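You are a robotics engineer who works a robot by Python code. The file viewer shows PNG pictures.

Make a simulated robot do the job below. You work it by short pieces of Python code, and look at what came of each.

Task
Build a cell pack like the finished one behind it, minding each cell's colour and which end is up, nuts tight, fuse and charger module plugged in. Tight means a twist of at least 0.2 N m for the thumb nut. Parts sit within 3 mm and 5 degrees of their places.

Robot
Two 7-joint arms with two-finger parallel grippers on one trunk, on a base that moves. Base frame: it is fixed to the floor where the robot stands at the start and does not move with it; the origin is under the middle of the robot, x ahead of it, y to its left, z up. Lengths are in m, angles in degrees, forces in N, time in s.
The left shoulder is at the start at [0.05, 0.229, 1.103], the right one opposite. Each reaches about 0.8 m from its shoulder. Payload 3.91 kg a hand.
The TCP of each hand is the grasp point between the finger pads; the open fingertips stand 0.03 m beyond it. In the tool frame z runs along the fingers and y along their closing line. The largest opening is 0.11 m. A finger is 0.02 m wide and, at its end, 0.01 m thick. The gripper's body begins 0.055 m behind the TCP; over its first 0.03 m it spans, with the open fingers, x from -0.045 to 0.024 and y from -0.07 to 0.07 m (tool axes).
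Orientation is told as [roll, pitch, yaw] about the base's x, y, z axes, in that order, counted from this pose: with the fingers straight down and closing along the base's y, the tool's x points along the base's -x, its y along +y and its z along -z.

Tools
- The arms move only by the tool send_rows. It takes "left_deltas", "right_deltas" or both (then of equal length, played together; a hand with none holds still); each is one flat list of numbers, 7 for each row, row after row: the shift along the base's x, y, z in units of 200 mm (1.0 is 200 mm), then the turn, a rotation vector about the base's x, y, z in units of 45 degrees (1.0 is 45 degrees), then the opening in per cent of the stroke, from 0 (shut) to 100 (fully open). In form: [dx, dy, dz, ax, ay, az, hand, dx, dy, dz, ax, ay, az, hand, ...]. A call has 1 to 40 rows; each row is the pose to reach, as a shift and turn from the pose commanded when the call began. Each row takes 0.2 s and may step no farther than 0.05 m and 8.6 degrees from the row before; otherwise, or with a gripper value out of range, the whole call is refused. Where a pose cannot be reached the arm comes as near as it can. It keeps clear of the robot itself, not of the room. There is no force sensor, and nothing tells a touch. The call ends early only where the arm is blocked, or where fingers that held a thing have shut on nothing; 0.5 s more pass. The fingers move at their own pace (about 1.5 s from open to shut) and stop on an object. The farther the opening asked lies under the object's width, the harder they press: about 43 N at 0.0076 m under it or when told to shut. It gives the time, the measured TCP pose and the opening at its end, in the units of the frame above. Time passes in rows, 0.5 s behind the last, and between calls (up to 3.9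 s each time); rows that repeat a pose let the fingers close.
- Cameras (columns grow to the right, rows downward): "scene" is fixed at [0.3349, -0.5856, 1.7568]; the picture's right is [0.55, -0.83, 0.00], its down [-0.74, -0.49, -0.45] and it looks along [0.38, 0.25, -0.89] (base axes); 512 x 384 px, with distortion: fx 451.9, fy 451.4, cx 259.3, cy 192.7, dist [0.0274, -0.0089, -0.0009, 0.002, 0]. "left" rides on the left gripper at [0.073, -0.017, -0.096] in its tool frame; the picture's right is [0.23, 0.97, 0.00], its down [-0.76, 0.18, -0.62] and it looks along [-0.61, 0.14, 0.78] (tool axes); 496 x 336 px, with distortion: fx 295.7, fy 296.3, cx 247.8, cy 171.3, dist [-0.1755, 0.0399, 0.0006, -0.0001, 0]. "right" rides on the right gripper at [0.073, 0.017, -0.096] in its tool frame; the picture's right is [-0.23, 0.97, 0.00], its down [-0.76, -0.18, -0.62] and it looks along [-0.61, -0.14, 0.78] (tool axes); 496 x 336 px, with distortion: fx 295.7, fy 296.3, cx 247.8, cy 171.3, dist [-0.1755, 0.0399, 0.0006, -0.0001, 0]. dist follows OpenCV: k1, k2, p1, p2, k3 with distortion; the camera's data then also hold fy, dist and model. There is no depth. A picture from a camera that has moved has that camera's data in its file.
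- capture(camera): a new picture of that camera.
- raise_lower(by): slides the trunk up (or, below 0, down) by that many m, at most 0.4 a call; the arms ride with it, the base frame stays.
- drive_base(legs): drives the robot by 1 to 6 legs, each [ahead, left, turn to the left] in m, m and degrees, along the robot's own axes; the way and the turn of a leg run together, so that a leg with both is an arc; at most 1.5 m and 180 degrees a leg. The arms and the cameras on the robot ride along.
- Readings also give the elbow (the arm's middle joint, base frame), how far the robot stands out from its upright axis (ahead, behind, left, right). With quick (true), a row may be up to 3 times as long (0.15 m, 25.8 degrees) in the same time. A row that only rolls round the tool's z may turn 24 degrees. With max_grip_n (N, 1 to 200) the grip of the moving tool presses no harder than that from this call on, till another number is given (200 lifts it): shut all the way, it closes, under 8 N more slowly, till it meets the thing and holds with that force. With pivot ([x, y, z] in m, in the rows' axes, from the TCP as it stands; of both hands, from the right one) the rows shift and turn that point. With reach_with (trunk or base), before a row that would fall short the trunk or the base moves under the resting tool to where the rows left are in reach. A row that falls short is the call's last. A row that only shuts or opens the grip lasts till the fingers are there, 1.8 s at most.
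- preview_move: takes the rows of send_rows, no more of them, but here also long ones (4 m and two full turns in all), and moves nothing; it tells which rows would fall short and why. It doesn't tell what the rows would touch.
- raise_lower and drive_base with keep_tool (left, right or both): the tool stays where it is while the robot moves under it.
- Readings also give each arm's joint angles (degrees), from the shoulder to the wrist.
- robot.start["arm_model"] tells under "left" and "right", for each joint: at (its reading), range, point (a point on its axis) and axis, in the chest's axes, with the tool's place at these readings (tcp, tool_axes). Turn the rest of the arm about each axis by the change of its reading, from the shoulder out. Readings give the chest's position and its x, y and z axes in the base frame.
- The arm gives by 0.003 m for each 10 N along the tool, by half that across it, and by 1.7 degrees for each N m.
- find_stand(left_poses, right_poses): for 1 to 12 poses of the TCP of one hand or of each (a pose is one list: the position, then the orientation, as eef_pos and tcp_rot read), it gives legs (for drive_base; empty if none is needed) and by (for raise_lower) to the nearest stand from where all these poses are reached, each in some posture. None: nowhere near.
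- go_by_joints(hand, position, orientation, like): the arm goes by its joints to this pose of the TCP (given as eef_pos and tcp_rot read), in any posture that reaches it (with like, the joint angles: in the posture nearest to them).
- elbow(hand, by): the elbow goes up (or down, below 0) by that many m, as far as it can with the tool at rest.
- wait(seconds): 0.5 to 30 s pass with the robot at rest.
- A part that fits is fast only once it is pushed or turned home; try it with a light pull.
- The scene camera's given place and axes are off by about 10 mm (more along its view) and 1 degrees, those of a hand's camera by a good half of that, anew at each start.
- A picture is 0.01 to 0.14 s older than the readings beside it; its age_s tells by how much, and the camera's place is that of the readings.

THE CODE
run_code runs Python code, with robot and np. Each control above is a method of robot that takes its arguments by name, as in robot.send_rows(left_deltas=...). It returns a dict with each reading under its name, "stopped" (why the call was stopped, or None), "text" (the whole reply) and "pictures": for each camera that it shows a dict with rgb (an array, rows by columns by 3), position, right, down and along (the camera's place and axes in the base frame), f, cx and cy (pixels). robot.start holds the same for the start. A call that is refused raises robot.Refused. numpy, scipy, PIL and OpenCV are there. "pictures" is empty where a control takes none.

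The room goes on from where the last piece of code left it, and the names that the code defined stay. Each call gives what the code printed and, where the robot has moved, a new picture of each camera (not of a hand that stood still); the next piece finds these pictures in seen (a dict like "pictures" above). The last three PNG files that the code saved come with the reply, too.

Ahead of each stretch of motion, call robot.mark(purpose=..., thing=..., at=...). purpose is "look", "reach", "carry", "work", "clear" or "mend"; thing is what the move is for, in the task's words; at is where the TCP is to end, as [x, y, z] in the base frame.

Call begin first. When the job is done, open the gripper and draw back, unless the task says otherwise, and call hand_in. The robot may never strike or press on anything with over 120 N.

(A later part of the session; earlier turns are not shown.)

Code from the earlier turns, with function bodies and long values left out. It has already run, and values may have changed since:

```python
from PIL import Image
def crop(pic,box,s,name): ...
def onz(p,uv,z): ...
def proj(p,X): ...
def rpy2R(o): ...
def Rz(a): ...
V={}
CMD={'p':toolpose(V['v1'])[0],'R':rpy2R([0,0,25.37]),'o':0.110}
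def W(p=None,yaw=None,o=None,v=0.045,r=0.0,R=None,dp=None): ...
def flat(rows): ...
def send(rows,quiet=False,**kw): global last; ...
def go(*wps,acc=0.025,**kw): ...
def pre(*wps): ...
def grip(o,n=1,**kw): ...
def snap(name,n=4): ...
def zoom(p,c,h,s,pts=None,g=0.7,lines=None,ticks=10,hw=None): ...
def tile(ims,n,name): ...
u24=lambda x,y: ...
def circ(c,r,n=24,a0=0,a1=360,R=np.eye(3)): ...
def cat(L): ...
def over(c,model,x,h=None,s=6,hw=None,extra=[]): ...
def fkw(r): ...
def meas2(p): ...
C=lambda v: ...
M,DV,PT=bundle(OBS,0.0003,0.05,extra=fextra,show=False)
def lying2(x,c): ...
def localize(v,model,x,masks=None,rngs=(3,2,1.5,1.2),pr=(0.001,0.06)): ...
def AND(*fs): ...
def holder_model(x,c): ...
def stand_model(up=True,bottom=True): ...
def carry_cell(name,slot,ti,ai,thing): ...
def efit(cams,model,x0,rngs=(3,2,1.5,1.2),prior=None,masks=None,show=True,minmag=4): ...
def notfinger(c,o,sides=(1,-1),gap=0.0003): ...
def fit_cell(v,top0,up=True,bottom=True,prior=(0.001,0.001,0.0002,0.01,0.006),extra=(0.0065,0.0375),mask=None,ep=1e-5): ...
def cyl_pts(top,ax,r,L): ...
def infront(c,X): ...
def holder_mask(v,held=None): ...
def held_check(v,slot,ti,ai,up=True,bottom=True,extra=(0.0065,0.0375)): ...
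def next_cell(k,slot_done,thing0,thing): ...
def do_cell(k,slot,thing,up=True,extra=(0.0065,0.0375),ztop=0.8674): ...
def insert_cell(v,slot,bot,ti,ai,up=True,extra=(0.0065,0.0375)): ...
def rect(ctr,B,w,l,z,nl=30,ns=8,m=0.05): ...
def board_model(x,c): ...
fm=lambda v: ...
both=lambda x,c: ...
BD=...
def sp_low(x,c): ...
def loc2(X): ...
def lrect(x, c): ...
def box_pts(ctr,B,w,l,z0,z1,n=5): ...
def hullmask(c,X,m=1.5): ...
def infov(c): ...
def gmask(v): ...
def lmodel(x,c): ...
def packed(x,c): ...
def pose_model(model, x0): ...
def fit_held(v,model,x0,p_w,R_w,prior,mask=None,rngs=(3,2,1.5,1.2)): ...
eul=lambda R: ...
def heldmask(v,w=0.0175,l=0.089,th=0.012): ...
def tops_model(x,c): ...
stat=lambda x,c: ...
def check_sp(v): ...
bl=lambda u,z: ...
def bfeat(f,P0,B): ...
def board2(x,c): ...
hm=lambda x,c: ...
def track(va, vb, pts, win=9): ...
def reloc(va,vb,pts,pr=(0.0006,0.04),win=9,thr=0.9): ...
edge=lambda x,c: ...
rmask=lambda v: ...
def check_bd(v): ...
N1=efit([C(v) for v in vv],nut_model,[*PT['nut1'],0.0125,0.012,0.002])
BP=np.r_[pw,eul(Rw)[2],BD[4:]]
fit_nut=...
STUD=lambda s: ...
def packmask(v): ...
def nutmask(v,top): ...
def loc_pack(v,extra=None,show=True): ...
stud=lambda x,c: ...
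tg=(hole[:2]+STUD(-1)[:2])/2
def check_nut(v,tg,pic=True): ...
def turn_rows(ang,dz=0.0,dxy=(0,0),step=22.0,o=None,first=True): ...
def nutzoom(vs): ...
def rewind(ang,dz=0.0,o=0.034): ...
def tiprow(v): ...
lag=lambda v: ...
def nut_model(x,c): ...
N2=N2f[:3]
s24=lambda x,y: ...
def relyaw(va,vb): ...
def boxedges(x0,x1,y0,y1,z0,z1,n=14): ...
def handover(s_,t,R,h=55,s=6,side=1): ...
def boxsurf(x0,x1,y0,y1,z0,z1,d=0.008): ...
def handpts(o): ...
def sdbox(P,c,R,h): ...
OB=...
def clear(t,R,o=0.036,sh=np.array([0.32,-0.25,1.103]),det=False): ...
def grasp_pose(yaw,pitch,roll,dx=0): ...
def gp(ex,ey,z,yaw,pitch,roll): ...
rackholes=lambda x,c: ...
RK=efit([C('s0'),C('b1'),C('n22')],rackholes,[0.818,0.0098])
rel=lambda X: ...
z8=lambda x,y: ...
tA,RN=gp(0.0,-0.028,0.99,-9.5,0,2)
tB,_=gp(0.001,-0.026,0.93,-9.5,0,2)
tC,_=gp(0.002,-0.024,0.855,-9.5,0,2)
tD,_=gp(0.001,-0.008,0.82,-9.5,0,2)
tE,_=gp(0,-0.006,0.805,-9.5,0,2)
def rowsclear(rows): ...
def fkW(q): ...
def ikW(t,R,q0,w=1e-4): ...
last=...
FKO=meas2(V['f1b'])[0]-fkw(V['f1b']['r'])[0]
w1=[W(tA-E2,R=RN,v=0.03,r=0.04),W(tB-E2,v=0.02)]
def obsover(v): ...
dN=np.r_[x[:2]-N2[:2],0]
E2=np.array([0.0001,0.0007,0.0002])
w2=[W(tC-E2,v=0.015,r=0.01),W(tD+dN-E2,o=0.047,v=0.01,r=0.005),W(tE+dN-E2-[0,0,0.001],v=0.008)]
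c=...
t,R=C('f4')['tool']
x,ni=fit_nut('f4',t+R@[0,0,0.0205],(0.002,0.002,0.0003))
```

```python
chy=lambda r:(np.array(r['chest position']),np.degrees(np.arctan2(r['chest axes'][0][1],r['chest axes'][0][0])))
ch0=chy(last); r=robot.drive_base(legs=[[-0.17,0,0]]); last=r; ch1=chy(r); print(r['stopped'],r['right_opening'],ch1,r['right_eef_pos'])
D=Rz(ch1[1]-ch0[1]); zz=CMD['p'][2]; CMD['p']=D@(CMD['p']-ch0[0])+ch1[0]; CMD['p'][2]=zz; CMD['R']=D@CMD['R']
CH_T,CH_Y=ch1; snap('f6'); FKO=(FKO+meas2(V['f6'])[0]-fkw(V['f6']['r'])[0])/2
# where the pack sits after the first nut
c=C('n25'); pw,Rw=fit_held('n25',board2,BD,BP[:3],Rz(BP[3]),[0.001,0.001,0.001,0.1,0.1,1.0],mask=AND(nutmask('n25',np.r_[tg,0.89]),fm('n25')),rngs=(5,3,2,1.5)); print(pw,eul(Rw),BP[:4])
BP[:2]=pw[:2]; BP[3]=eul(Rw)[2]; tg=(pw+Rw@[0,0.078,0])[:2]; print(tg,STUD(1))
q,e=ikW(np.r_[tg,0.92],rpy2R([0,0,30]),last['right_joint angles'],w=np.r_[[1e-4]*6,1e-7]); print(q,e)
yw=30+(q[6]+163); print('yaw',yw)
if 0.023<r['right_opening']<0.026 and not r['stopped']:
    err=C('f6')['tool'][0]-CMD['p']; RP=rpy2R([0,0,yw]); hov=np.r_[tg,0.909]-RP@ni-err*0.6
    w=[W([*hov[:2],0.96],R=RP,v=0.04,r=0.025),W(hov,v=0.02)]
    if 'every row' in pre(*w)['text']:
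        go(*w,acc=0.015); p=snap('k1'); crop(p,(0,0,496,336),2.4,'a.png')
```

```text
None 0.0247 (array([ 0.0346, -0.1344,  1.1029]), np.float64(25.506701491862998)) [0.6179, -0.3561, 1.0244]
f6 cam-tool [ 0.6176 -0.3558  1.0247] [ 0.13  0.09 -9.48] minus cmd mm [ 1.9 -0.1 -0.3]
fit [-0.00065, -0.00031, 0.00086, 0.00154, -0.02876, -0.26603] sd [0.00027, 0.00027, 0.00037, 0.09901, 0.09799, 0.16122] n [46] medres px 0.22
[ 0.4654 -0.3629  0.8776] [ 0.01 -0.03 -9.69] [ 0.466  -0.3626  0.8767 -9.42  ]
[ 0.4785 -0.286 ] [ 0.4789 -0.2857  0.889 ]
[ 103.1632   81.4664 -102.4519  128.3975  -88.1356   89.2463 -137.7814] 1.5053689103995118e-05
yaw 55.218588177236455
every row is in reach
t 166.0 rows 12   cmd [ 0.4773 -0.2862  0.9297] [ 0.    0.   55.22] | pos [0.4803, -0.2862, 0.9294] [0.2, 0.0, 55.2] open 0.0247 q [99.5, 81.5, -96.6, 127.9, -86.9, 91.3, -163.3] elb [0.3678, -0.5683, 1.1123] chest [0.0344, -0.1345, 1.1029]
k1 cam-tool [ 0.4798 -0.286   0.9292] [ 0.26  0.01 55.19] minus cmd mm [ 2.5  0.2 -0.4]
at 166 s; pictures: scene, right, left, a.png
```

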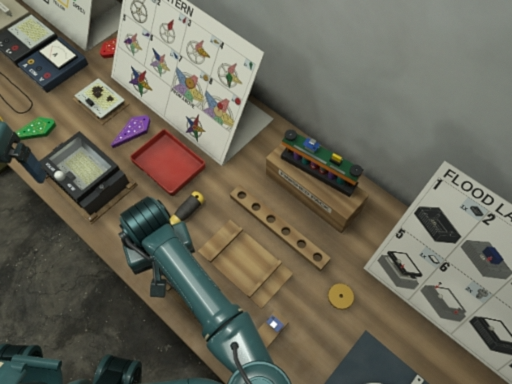

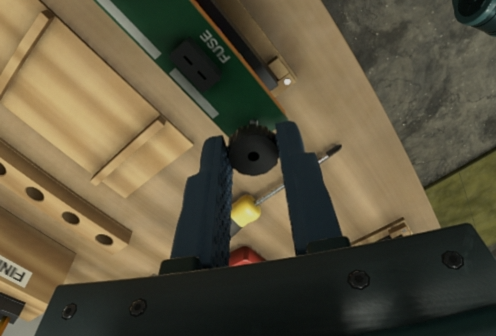

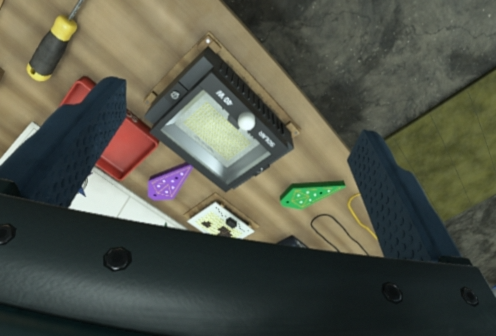

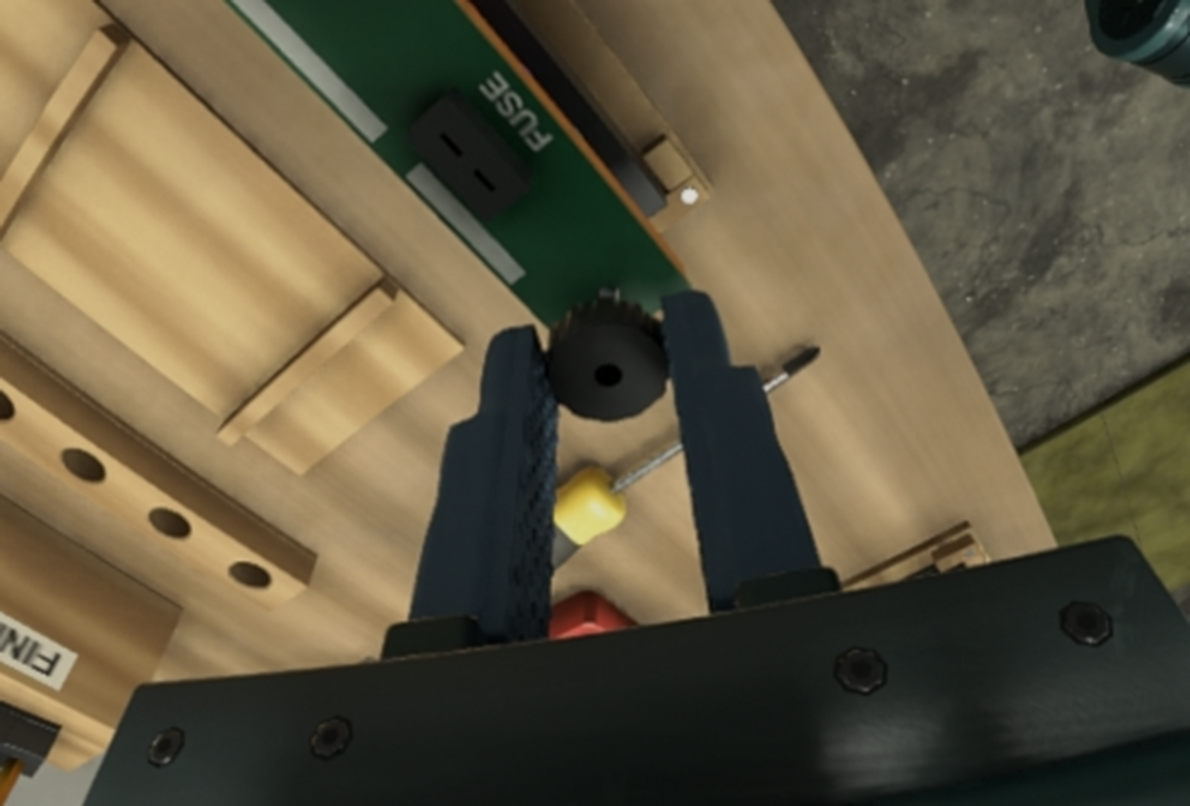

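```python
t,R=C('k1')['tool']; nm=nutmask('k1',t+R@ni)
localize('k1',lambda x,c:cat([lmodel(None,c),rackholes(RK,c)]),None,masks=[AND(infov(C('k1')),fm('k1'),packmask('k1'),nm)],pr=(0.0005,0.04))
pw,Rw=fit_held('k1',board2,BD,BP[:3],Rz(BP[3]),[0.001,0.001,0.0004,0.05,0.05,0.5],mask=AND(nm,fm('k1')),rngs=(4,3,2,1.5,1.2)); print(pw,eul(Rw),BP[:4])
BP[:2]=pw[:2]; BP[3]=eul(Rw)[2]
c=C('k1'); t,R=c['tool']; x,ni2=fit_nut('k1',t+R@ni,(0.001,0.001,0.0002))
hole=pw+Rw@[0,0.078,0]; print('hole',hole,'nut',x[:3],(hole-x[:3])*1000)
m,xx=fit_held.m
tile([zoom(c,(255,140),40,8,[proj(c,nut_model(x,c)[0]),proj(c,circ(hole,0.0022)[0])],g=0.5),zoom(c,(210,70),70,4,[proj(c,m(xx,c)[0])],hw=90,g=0.5)],2,'b.png')
```

```text
k1 loc mm [ 0.22  0.06 -0.61] deg [ 0.01  0.01 -0.02] n 130
fit [0.00023, 0.00078, 2e-05, -0.00094, 0.00598, -0.10354] sd [9e-05, 6e-05, 0.00021, 0.04935, 0.04911, 0.06083] n [82] medres px 0.08
[ 0.4656 -0.3621  0.8768] [-0.    0.01 -9.79] [ 0.4654 -0.3629  0.8767 -9.69  ]
fit [0.47998, -0.28578, 0.90813, 0.01212, 0.00999, 0.00274] sd [0.00012, 0.00012, 0.00019, 6e-05, 0.0003, 6e-05] n [54] medres px 0.23
  nut top in hand mm [-0.09 -0.01 20.48]
hole [ 0.4789 -0.2852  0.8768] nut [ 0.48   -0.2858  0.9081] [ -1.1      0.5354 -31.3567]
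at 166 s; pictures: b.png
```

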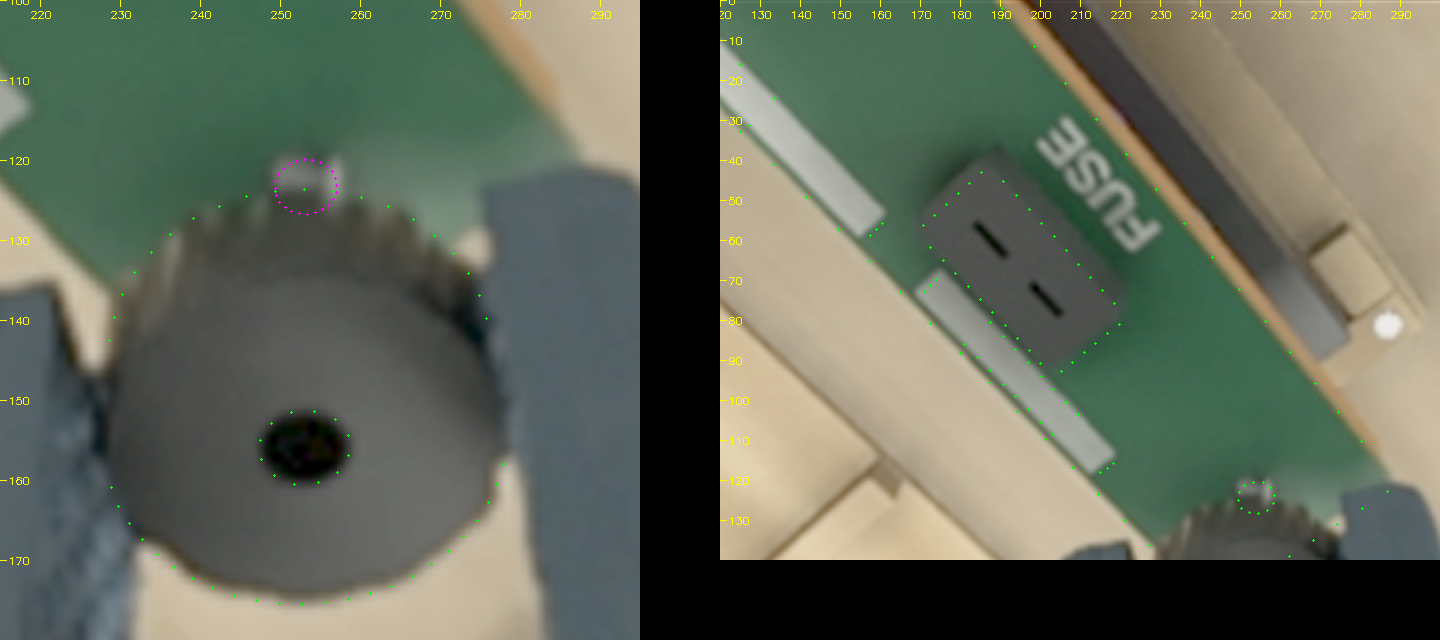

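```python
tg=hole[:2]; ni=ni2; d=tg-x[:2]
go(W(dp=[*d,-0.003],v=0.004),W(dp=[0,0,0.8955-x[2]+0.003],v=0.004))
x,ni2=check_nut('k2',tg)
if x[2]<0.8975 and abs(ni2[2]-ni[2])<0.0008:
    robot.mark(purpose='work',thing='second thumb nut',at=[*tg,0.9105])
    rows=turn_rows(-330,0.8917-x[2],np.clip(tg-x[:2],-0.0006,0.0006)*0.6)
    r=robot.preview_move(right_deltas=flat(rows)); print(r['text'])
    if 'every row' in r['text']:
        r=send(rows); x,ni2=check_nut('k3',tg); nutzoom(['k1','k2','k3'])
```

```text
t 167.4 rows 4   cmd [ 0.4762 -0.2856  0.917 ] [ 0.    0.   55.22] | pos [0.4775, -0.2848, 0.9165] [0.2, -0.1, 55.2] open 0.0247 q [97.9, 81.6, -97.4, 128.2, -88.6, 89.4, -163.1] elb [0.3662, -0.5646, 1.1098] chest [0.0344, -0.1345, 1.1029]
k2 cam-tool [ 0.4786 -0.2851  0.9168] [ 0.28 -0.11 55.16] minus cmd mm [ 2.4  0.5 -0.2]
k2 loc mm [ 0.52 -0.5  -0.39] deg [-0.01  0.02 -0.05] n 132
fit [0.47901, -0.28546, 0.89597, 0.01212, 0.00996, 0.00273] sd [0.00019, 0.00019, 0.00037, 7e-05, 0.00027, 6e-05] n [53] medres px 0.25
  nut top in hand mm [-0.06  0.04 20.44]
>> off [ 0.14 -0.21] top 0.896 tool-cmd [ 2.92  0.02 -0.63] yaw lag [ 0.24  0.19 -0.11]
every row is in reach
t 171.3 rows 17   cmd [ 0.4761 -0.2855  0.9128] [ 0.    0.   85.22] | pos [0.4788, -0.2854, 0.9134] [0.2, 0.0, 85.5] open 0.0247 q [99.2, 81.2, -99.9, 128.1, -89.2, 88.7, 166.9] elb [0.3718, -0.5668, 1.1068] chest [0.0344, -0.1345, 1.1033]
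k3 cam-tool [ 0.4789 -0.2848  0.9126] [ 0.23  0.12 85.44] minus cmd mm [ 2.8  0.7 -0.1]
k3 loc mm [ 0.33 -0.02 -0.57] deg [-0.04  0.05 -0.04] n 111
fit [0.47913, -0.28495, 0.89155, 0.01219, 0.0096, 0.00251] sd [9e-05, 0.00026, 0.00037, 8e-05, 0.00035, 0.0002] n [53] medres px 0.28
  nut top in hand mm [ 0.04 -0.03 20.51]
>> off [0.25 0.3 ] top 0.8916 tool-cmd [ 3.12  0.65 -0.71] yaw lag [-0.13  0.28  0.19]
at 171 s; pictures: scene, right, a.png, b.png
```

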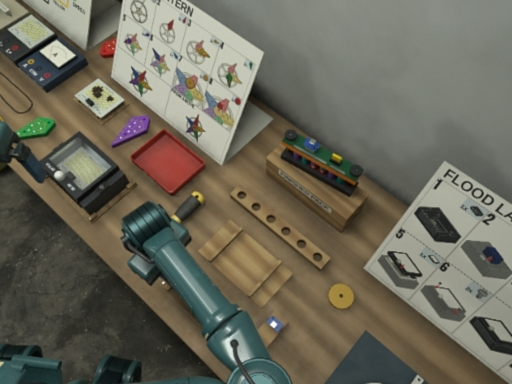

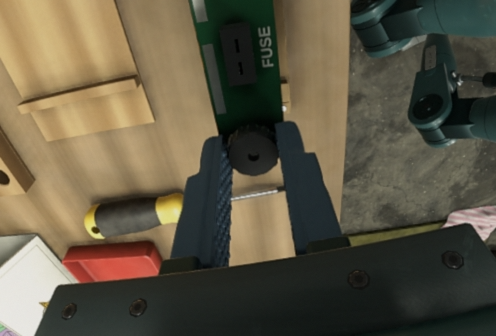

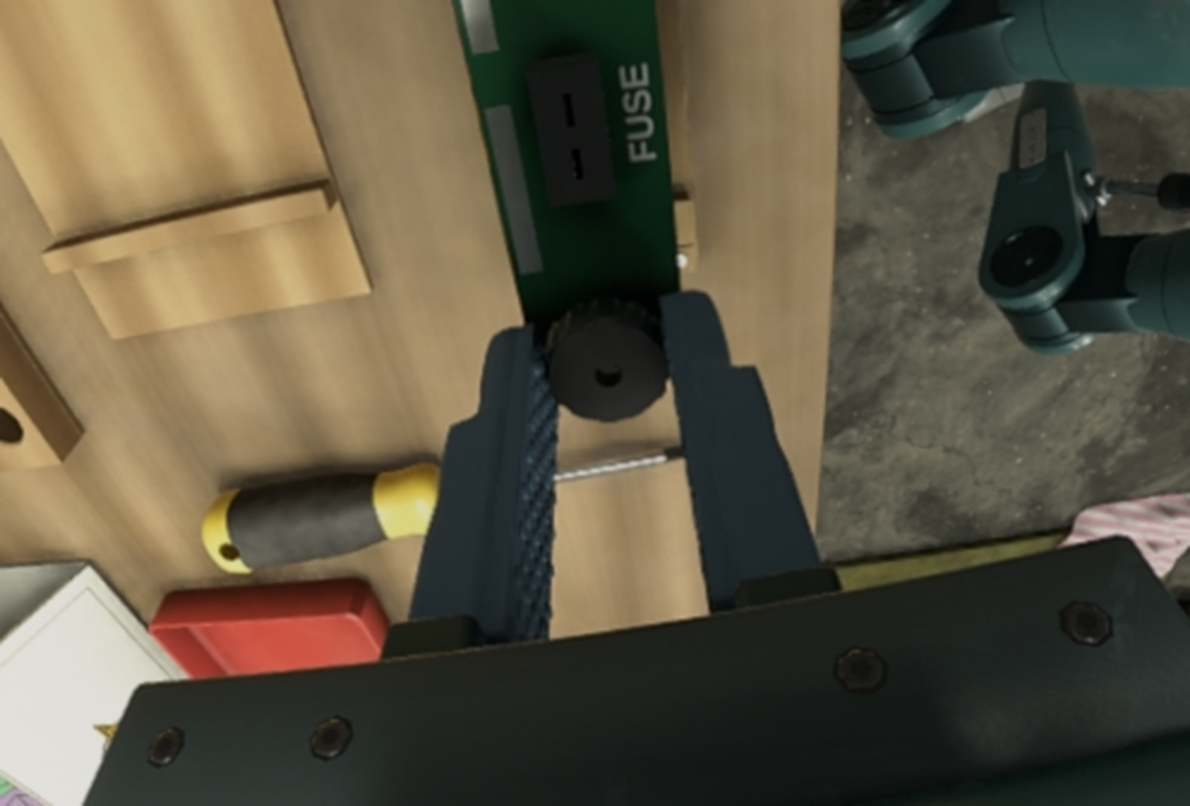

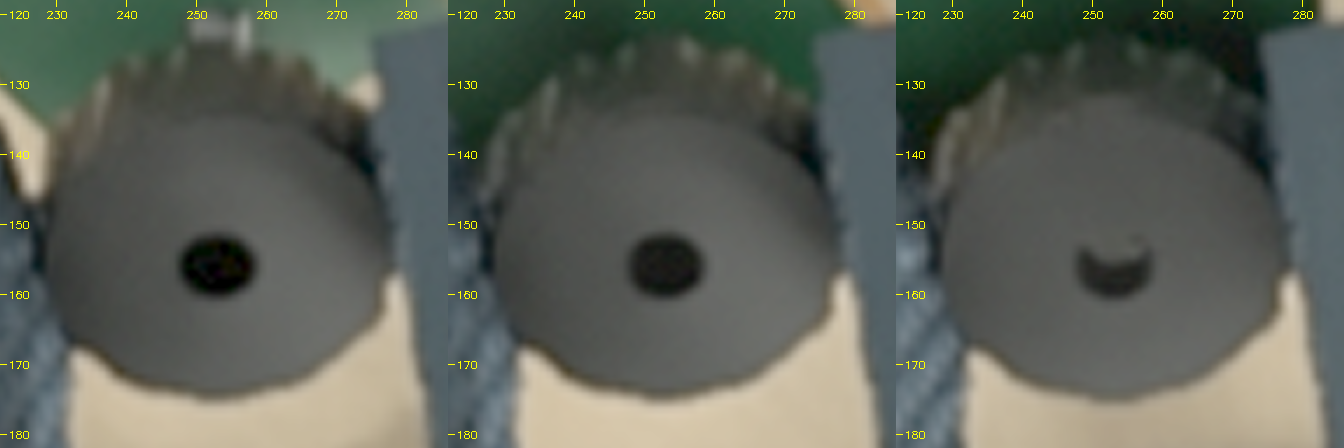

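```python
vs_=['k3']
for i in(4,6):
    r=rewind(334,0.0004)
    x,ni=check_nut('k%d'%i,tg,pic=False)
    if r['stopped']: break
    r=send(turn_rows(-335,-0.0014))
    x,ni2=check_nut('k%d'%(i+1),tg); vs_+=['k%d'%i,'k%d'%(i+1)]
    if r['stopped'] or lag('k%d'%(i+1))>0.6 or abs(ni2[2]-ni[2])>0.0008: break
nutzoom(vs_)
```

```text
t 176.5 rows 1   cmd [ 0.4761 -0.2855  0.9132] [ 0.    0.   59.22] | pos [0.4801, -0.2862, 0.9135] [0.3, 0.0, 59.3] open 0.0247 q [97.5, 81.3, -98.3, 128.1, -89.4, 88.6, -167.0] elb [0.3684, -0.5648, 1.1119] chest [0.0346, -0.1355, 1.105]
k4 cam-tool [ 0.4797 -0.2852  0.9132] [ 0.27  0.04 59.24] minus cmd mm [3.6 0.3 0. ]
k4 loc mm [-0.14  0.51 -0.44] deg [-0.    0.02 -0.06] n 127
fit [0.47938, -0.28474, 0.89116, 0.01214, 0.00979, 0.00251] sd [0.00018, 0.00021, 0.00037, 8e-05, 0.00033, 0.0002] n [50] medres px 0.24
  nut top in hand mm [ 0.1   0.03 21.59]
>> off [0.5 0.5] top 0.8912 tool-cmd [ 3.48  0.81 -0.42] yaw lag [ 0.1   0.27 -0.04]
t 180.6 rows 18   cmd [ 0.4761 -0.2855  0.9118] [ 0.    0.   84.22] | pos [0.4785, -0.2847, 0.9128] [0.1, 0.0, 83.8] open 0.0247 q [100.9, 81.2, -101.7, 128.3, -89.1, 88.3, 168.6] elb [0.3684, -0.5648, 1.1119] chest [0.0351, -0.1343, 1.1025]
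k5 cam-tool [ 0.4782 -0.2843  0.9126] [ 0.14  0.02 83.84] minus cmd mm [2.2 1.2 0.8]
k5 loc mm [ 0.88 -0.41 -0.2 ] deg [-0.04  0.01 -0.03] n 110
fit [0.47905, -0.28485, 0.89086, 0.01213, 0.00967, 0.00251] sd [9e-05, 0.00026, 0.00037, 8e-05, 0.00034, 0.0002] n [51] medres px 0.24
  nut top in hand mm [ 0.14 -0.   21.52]
>> off [0.18 0.39] top 0.8909 tool-cmd [3.05 0.82 0.61] yaw lag [-0.04  0.15 -0.41]
t 185.6 rows 1   cmd [ 0.4761 -0.2855  0.9122] [ 0.    0.   58.22] | pos [0.479, -0.286, 0.9119] [0.2, -0.2, 58.3] open 0.0247 q [98.0, 81.4, -98.6, 128.3, -89.4, 88.6, -166.1] elb [0.37, -0.5677, 1.1104] chest [0.0351, -0.1345, 1.1025]
k6 cam-tool [ 0.4788 -0.285   0.912 ] [ 0.14 -0.11 58.38] minus cmd mm [ 2.7  0.5 -0.1]
k6 loc mm [ 0.57  0.07 -0.46] deg [-0.01  0.02 -0.06] n 126
fit [0.47916, -0.28486, 0.89066, 0.01213, 0.0096, 0.00251] sd [0.00018, 0.00021, 0.00037, 8e-05, 0.00033, 0.0002] n [50] medres px 0.21
  nut top in hand mm [ 0.03  0.17 20.92]
>> off [0.29 0.38] top 0.8907 tool-cmd [ 3.27  0.53 -0.59] yaw lag [0.15 0.07 0.11]
t 189.8 rows 18   cmd [ 0.4761 -0.2855  0.9108] [ 0.    0.   83.22] | pos [0.4787, -0.2847, 0.9113] [0.2, 0.1, 83.2] open 0.0247 q [95.4, 81.3, -96.4, 128.2, -89.8, 88.8, 169.2] elb [0.3675, -0.5668, 1.1105] chest [0.0352, -0.1342, 1.1047]
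k7 cam-tool [ 0.4787 -0.2842  0.9112] [ 0.2   0.08 83.18] minus cmd mm [2.6 1.3 0.4]
k7 loc mm [ 0.54 -0.59 -0.3 ] deg [-0.02  0.05 -0.02] n 109
fit [0.47888, -0.28492, 0.89005, 0.01218, 0.00963, 0.00251] sd [9e-05, 0.00026, 0.00037, 8e-05, 0.00034, 0.0002] n [52] medres px 0.22
  nut top in hand mm [ 0.12  0.22 20.84]
>> off [0.01 0.32] top 0.89 tool-cmd [3.14 0.71 0.11] yaw lag [-0.08  0.25 -0.06]
at 190 s; pictures: scene, a.png, b.png
```

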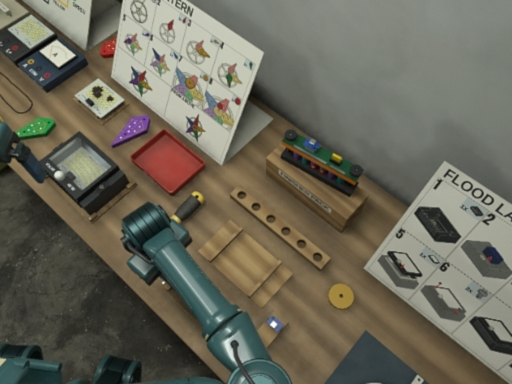

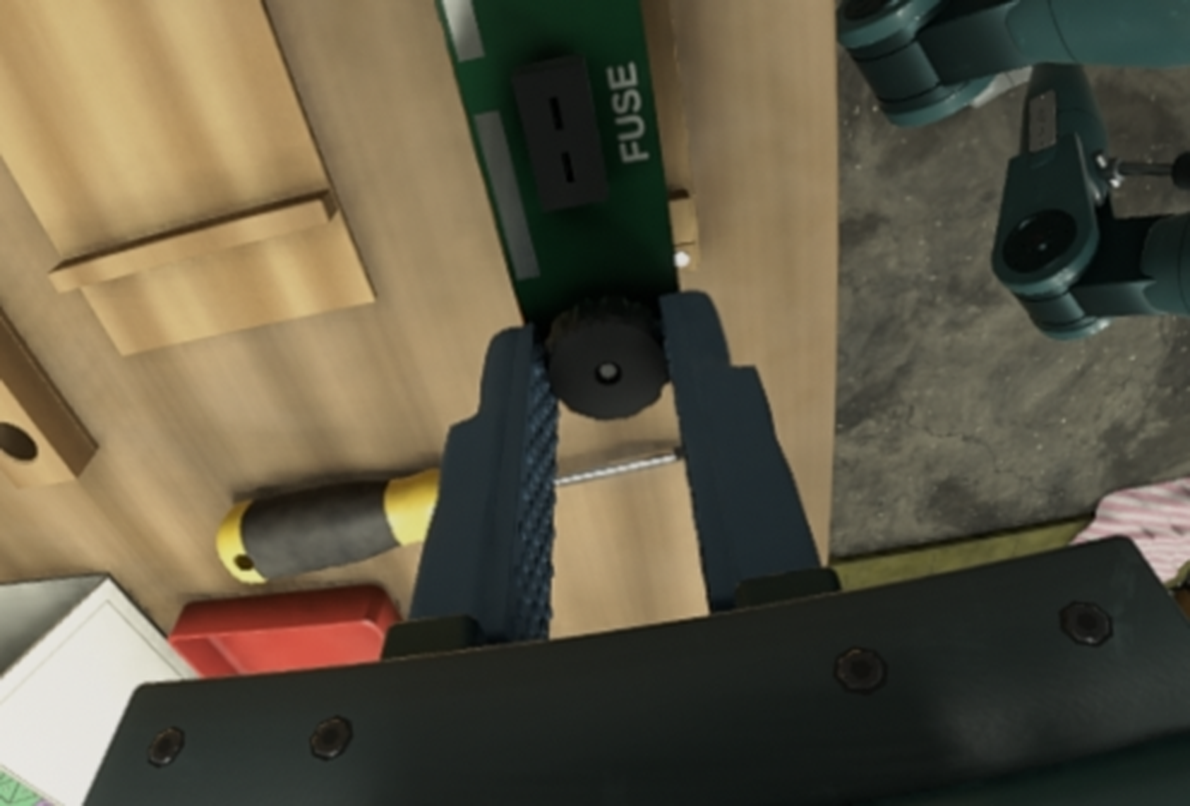

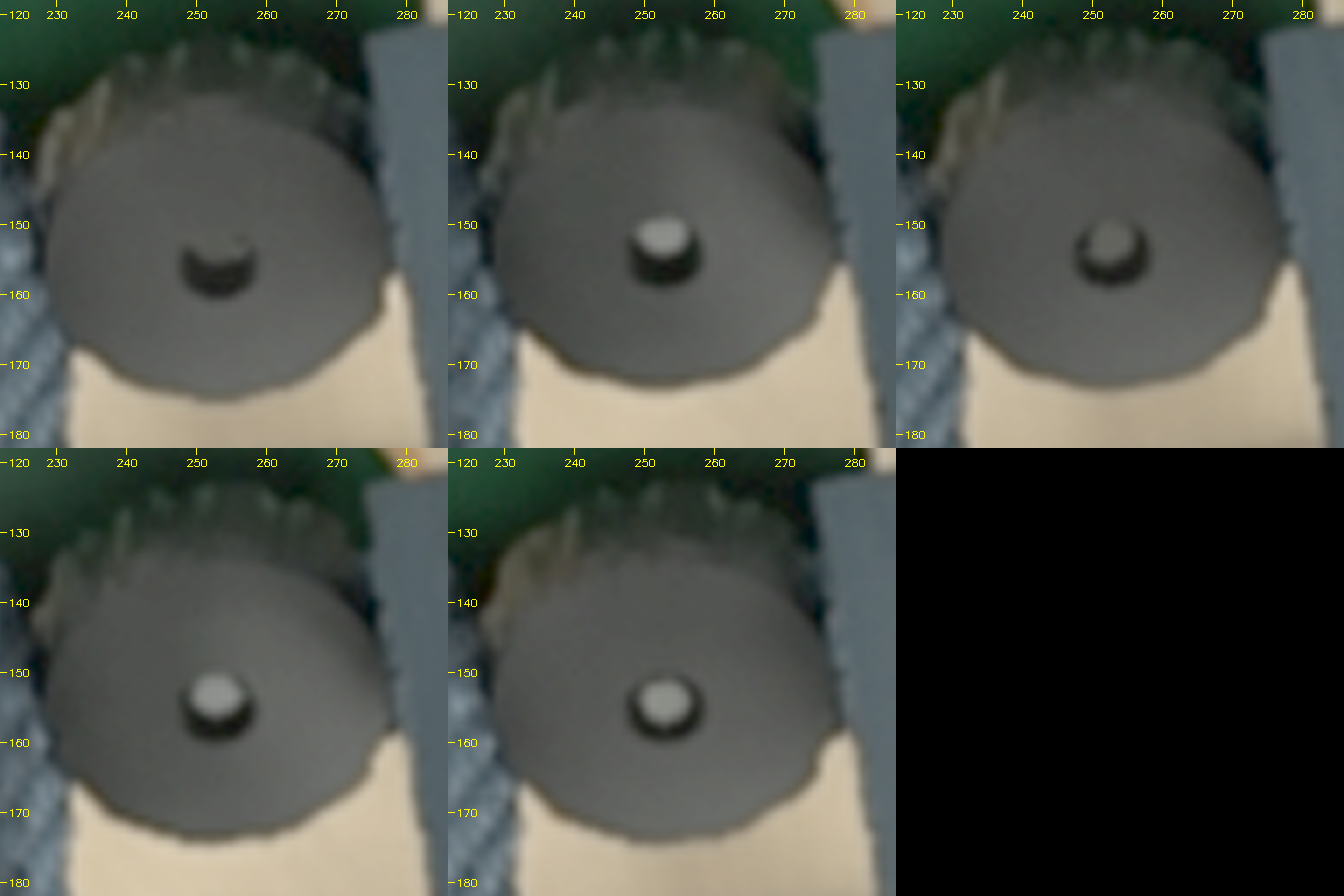

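```python
r=rewind(335,0.0004)
x,ni=check_nut('k8',tg,pic=False); vs_=['k8']
for i,(a,dz) in enumerate([(-285,-0.001),(-50,0)]):
    r=send(turn_rows(a,dz)); v='k%d'%(9+i)
    x,ni2=check_nut(v,tg,pic=False); vs_.append(v)
    if r['stopped'] or lag(v)>0.4 or abs(ni2[2]-ni[2])>0.0007: break
nutzoom(vs_)
```

```text
t 195.1 rows 1   cmd [ 0.4761 -0.2855  0.9112] [ 0.    0.   58.22] | pos [0.4784, -0.2863, 0.9117] [0.1, 0.1, 58.5] open 0.0241 q [97.6, 81.3, -98.4, 128.2, -89.6, 88.6, -166.1] elb [0.3689, -0.5664, 1.1054] chest [0.0347, -0.1341, 1.1033]
k8 cam-tool [ 0.4789 -0.285   0.9115] [ 0.08  0.05 58.46] minus cmd mm [2.8 0.5 0.3]
k8 loc mm [ 0.49  0.21 -0.47] deg [ 0.    0.02 -0.05] n 125
fit [0.47913, -0.2848, 0.88996, 0.01217, 0.00958, 0.00251] sd [0.00019, 0.00021, 0.00037, 8e-05, 0.00038, 0.0002] n [49] medres px 0.29
  nut top in hand mm [ 0.14  0.16 21.05]
>> off [0.26 0.45] top 0.89 tool-cmd [ 3.31  0.75 -0.16] yaw lag [0.   0.12 0.19]
t 198.5 rows 15   cmd [ 0.4761 -0.2855  0.9102] [  0.     0.   133.22] | pos [0.4791, -0.2852, 0.9109] [0.1, 0.0, 133.0] open 0.0241 q [100.5, 81.1, -101.6, 128.2, -89.5, 88.1, 119.3] elb [0.3699, -0.5677, 1.1112] chest [0.0348, -0.1341, 1.103]
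k9 cam-tool [ 0.479  -0.2843  0.9106] [  0.08   0.02 133.15] minus cmd mm [3.  1.2 0.4]
k9 loc mm [ 0.01 -0.36 -0.26] deg [-0.02  0.02 -0.02] n 91
fit [0.47913, -0.28481, 0.88945, 0.01211, 0.01017, 0.00251] sd [0.00015, 0.00023, 0.00037, 8e-05, 0.00035, 0.0002] n [53] medres px 0.27
  nut top in hand mm [ 0.16  0.   20.88]
>> off [0.26 0.43] top 0.8895 tool-cmd [2.98 0.85 0.16] yaw lag [-0.09  0.07 -0.09]
t 199.6 rows 4   cmd [ 0.4761 -0.2855  0.9102] [ 0.    0.   83.22] | pos [0.4792, -0.2851, 0.9108] [0.1, 0.1, 83.0] open 0.0241 q [97.7, 81.2, -98.7, 128.1, -89.7, 88.5, 169.4] elb [0.3717, -0.5621, 1.1103] chest [0.0348, -0.1341, 1.1031]
k10 cam-tool [ 0.4792 -0.2843  0.9104] [ 0.09  0.09 82.97] minus cmd mm [3.1 1.2 0.3]
k10 loc mm [ 0.11 -0.35 -0.16] deg [-0.03  0.   -0.  ] n 110
fit [0.47913, -0.2849, 0.88935, 0.01215, 0.00965, 0.00251] sd [0.0001, 0.00026, 0.00037, 8e-05, 0.00038, 0.0002] n [51] medres px 0.27
  nut top in hand mm [ 0.2   0.1  20.93]
>> off [0.25 0.35] top 0.8893 tool-cmd [3.22 0.83 0.1 ] yaw lag [-0.1   0.1  -0.25]
at 200 s; pictures: scene, b.png
```

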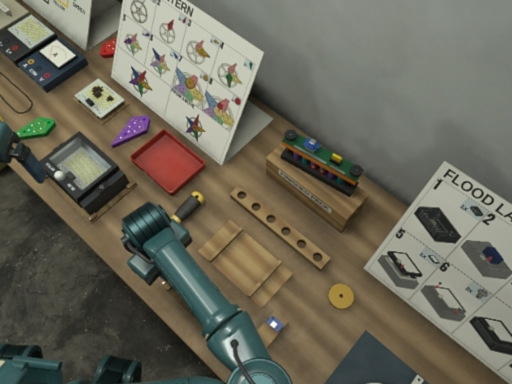

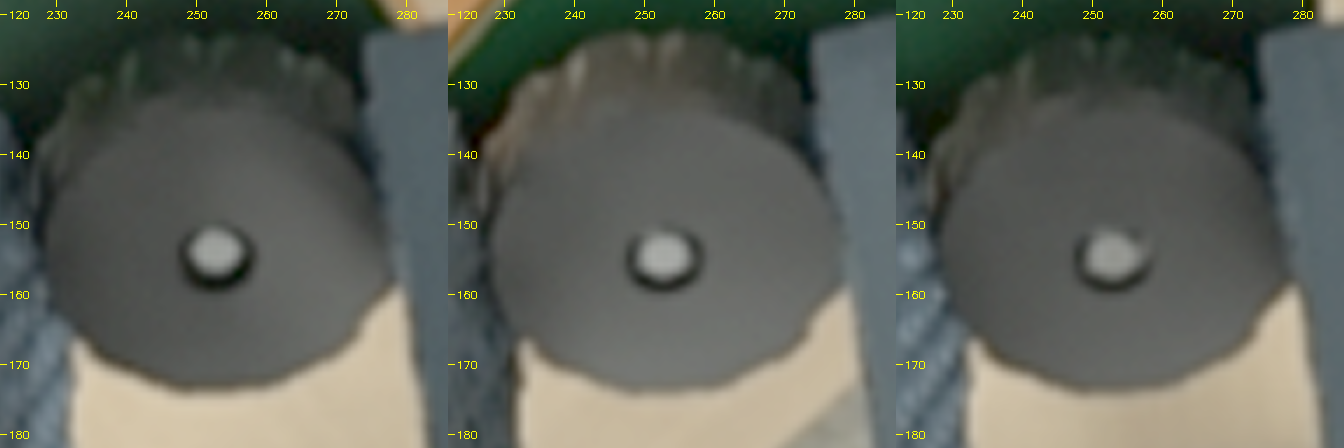

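```python
r=rewind(290,0.0)
x,ni=check_nut('k11',tg,pic=False); vs_=['k11']; o0=r['right_opening']; l0=lag('k11')
for i in range(6):
    r=send(turn_rows(-40,-0.0004 if i==0 else 0,step=20)); v='k%d'%(12+i)
    x,ni2=check_nut(v,tg,pic=False); vs_.append(v)
    if r['stopped'] or lag(v)>0.35 or abs(ni2[2]-ni[2])>0.0007 or abs(r['right_opening']-o0)>0.00025: break
nutzoom(vs_)
```

```text
t 204.0 rows 1   cmd [ 0.4761 -0.2855  0.9102] [ 0.    0.   13.22] | pos [0.4775, -0.2865, 0.912] [0.0, -0.2, 13.6] open 0.0246 q [97.4, 81.5, -98.4, 128.4, -89.9, 88.4, -121.1] elb [0.3701, -0.5692, 1.1085] chest [0.0347, -0.1341, 1.1031]
k11 cam-tool [ 0.4785 -0.2859  0.9106] [ 0.01 -0.14 13.5 ] minus cmd mm [ 2.4 -0.3  0.5]
k11 loc mm [ 0.35  0.89 -0.2 ] deg [-0.05 -0.03 -0.02] n 160
fit [0.47874, -0.285, 0.89009, 0.01215, 0.00996, 0.00251] sd [0.00027, 6e-05, 0.00036, 7e-05, 0.00034, 0.0002] n [52] medres px 0.21
  nut top in hand mm [ 0.15 -0.   20.35]
>> off [-0.13  0.24] top 0.8901 tool-cmd [2.75 0.55 0.27] yaw lag [-0.01 -0.17  0.26]
t 205.1 rows 3   cmd [ 0.4761 -0.2855  0.9098] [  0.     0.   -26.78] | pos [0.4776, -0.2862, 0.9119] [-0.1, 0.1, -27.1] open 0.0246 q [100.7, 81.2, -101.9, 128.3, -89.6, 88.0, -80.6] elb [0.3673, -0.5644, 1.1109] chest [0.0347, -0.1341, 1.1029]
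k12 cam-tool [ 0.4786 -0.2852  0.9106] [ -0.04  -0.04 -27.02] minus cmd mm [2.5 0.3 0.9]
k12 loc mm [ 0.8   0.1  -0.81] deg [-0.02 -0.06  0.05] n 200
fit [0.4792, -0.28507, 0.88968, 0.01216, 0.00982, 0.00251] sd [0.00022, 0.00017, 0.00037, 8e-05, 0.00035, 0.0002] n [47] medres px 0.33
  nut top in hand mm [ 0.21 -0.02 20.15]
>> off [0.33 0.18] top 0.8897 tool-cmd [3.3  0.38 0.07] yaw lag [-0.07 -0.07 -0.19]
t 206.0 rows 2   cmd [ 0.4761 -0.2855  0.9098] [  0.     0.   -66.78] | pos [0.4777, -0.286, 0.9118] [0.0, -0.1, -67.1] open 0.0246 q [98.5, 81.2, -99.6, 128.3, -89.8, 88.4, -40.6] elb [0.3678, -0.5625, 1.1098] chest [0.0347, -0.1341, 1.1029]
k13 cam-tool [ 0.4783 -0.285   0.9105] [ -0.01  -0.13 -66.95] minus cmd mm [2.3 0.5 0.7]
k13 loc mm [ 0.73 -0.05 -0.38] deg [-0.02 -0.04  0.01] n 111
fit [0.47903, -0.28483, 0.88994, 0.01217, 0.01197, 0.00251] sd [8e-05, 0.00026, 0.00036, 7e-05, 0.00036, 0.0002] n [45] medres px 0.19
  nut top in hand mm [ 0.24  0.04 20.13]
>> off [0.16 0.42] top 0.8899 tool-cmd [2.99 0.5  0.3 ] yaw lag [-0.14 -0.08 -0.16]
t 206.7 rows 2   cmd [ 0.4761 -0.2855  0.9098] [   0.      0.   -106.78] | pos [0.4801, -0.2857, 0.9111] [0.0, -0.1, -106.6] open 0.0246 q [96.4, 81.2, -97.3, 128.2, -89.9, 88.7, -1.0] elb [0.3707, -0.5675, 1.1084] chest [0.0348, -0.1341, 1.1029]
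k14 cam-tool [ 0.4791 -0.2848  0.9106] [   0.04   -0.08 -106.53] minus cmd mm [3.  0.7 0.8]
k14 loc mm [-0.03 -0.3  -0.77] deg [-0.04 -0.02 -0.  ] n 91
fit [0.47913, -0.28497, 0.88986, 0.01216, 0.01206, 0.00251] sd [0.00013, 0.00024, 0.00037, 7e-05, 0.00036, 0.0002] n [48] medres px 0.34
  nut top in hand mm [ 0.21 -0.01 19.97]
>> off [0.25 0.28] top 0.8899 tool-cmd [2.99 0.38 0.05] yaw lag [-0.12 -0.03  0.25]
t 207.5 rows 2   cmd [ 0.4761 -0.2855  0.9098] [   0.      0.   -146.78] | pos [0.4802, -0.2876, 0.9115] [0.1, -0.1, -146.2] open 0.0243 q [96.4, 81.3, -97.7, 128.2, -90.1, 88.4, 38.6] elb [0.368, -0.5685, 1.1075] chest [0.0337, -0.1353, 1.1052]
k15 cam-tool [ 0.4789 -0.2856  0.9107] [   0.06   -0.09 -146.21] minus cmd mm [ 2.8 -0.1  0.9]
k15 loc mm [-0.08  0.4  -0.68] deg [-0.06 -0.03  0.01] n 158
fit [0.47907, -0.28512, 0.88897, 0.01213, 0.01048, 0.00251] sd [0.00025, 0.00012, 0.00037, 8e-05, 0.00038, 0.0002] n [51] medres px 0.26
  nut top in hand mm [ 0.29 -0.   21.  ]
>> off [0.19 0.12] top 0.889 tool-cmd [2.75 0.28 0.2 ] yaw lag [-0.16  0.01  0.58]
at 208 s; pictures: scene, right, b.png
```

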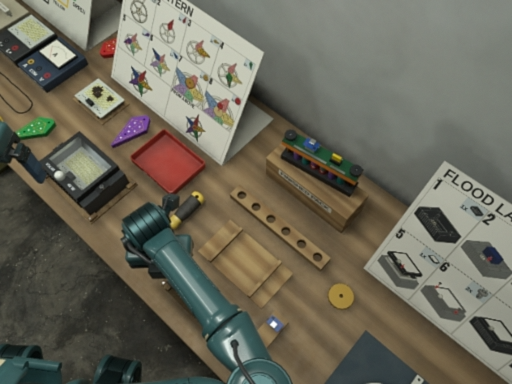

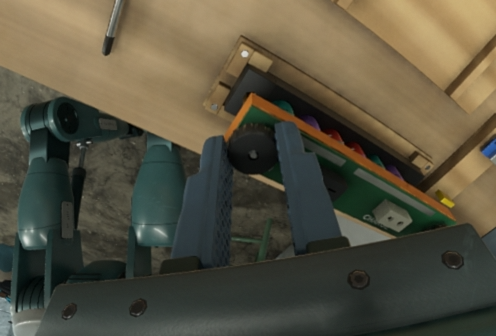

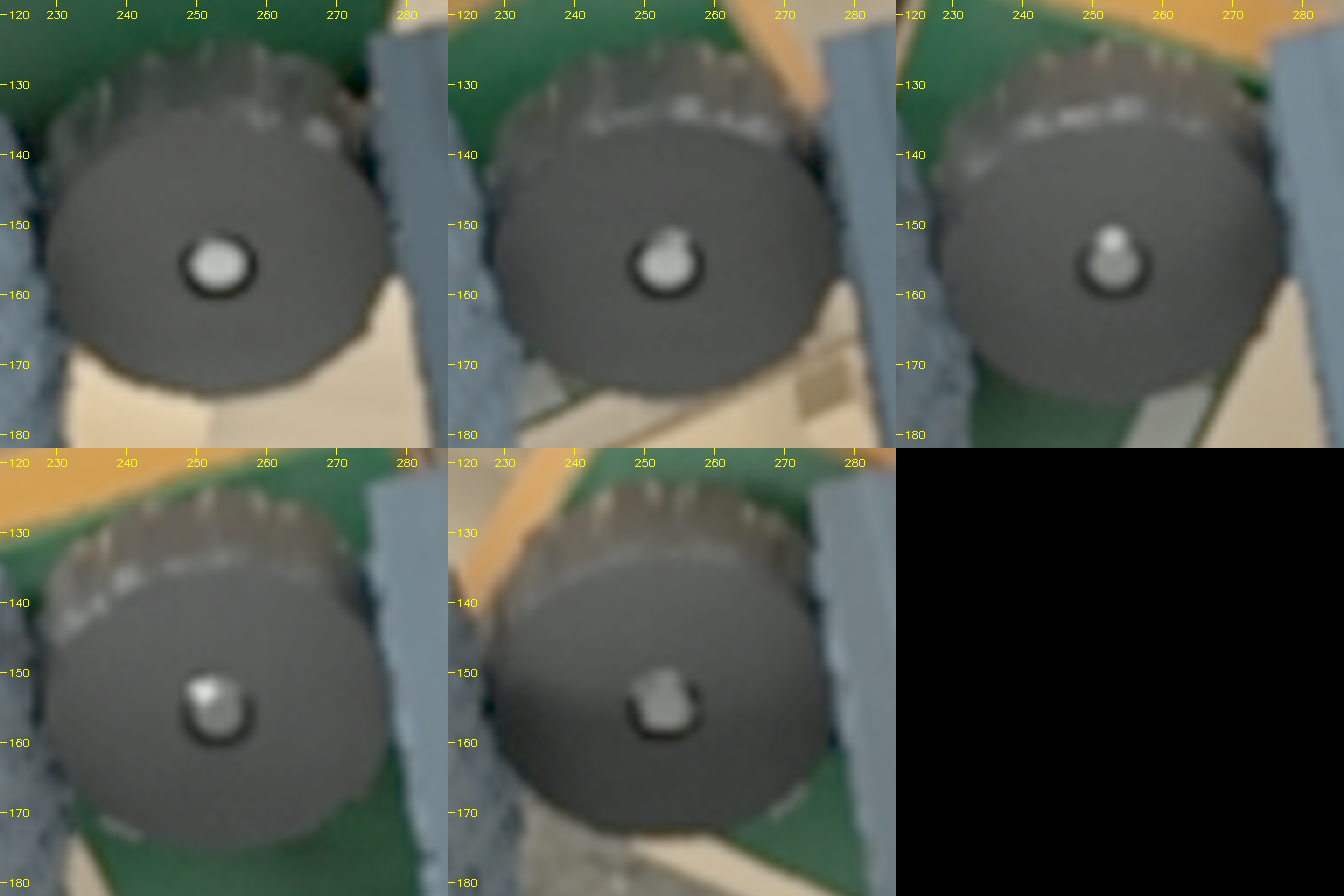

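```python
robot.mark(purpose='clear',thing='second thumb nut',at=(CMD['p']+[0,0,0.04]).tolist())
grip(0.036); snap('k16'); relyaw('k15','k16')
FU0=onz(C('n13'),u24(403,140),0.825); print(FU0,loc2(FU0))
vvf=['m1','m2','n3','n13','n10','n22','g5','m4']
tile([zoom(V[v],proj(C(v),FU0-[0,0,0.004]),24,7,ticks=5) for v in vvf],4,'a.png')
CH0=(PT['chip']+PT['led'])/2-[0.005,0,0]
vvc=['m1','m2','n3','n13','n10','n22','g6','m4']
tile([zoom(V[v],proj(C(v),CH0),29,6) for v in vvc],4,'b.png')
```

```text
t 208.1 rows 1   cmd [ 0.4761 -0.2855  0.9098] [   0.      0.   -146.78] | pos [0.4803, -0.2875, 0.9115] [-0.1, -0.1, -146.7] open 0.0363 q [96.4, 81.3, -97.7, 128.2, -90.1, 88.4, 39.1] elb [0.368, -0.5685, 1.1075] chest [0.0337, -0.1352, 1.1052]
k16 cam-tool [ 0.4791 -0.2856  0.9108] [  -0.     -0.06 -146.71] minus cmd mm [ 3.  -0.1  1.1]
k16 via k15 mm [-0.22  0.54 -0.89] deg [-0.15 -0.07 -0.01] n 7 / 7 rms px 0.05
turn [-0.03 -0.02 -0.52] shift [ 0.03  0.17 -0.02]
[ 0.4509 -0.4977  0.825 ] [ 0.0074 -0.1357  0.825 ]
at 208 s; pictures: scene, right, a.png, b.png
```

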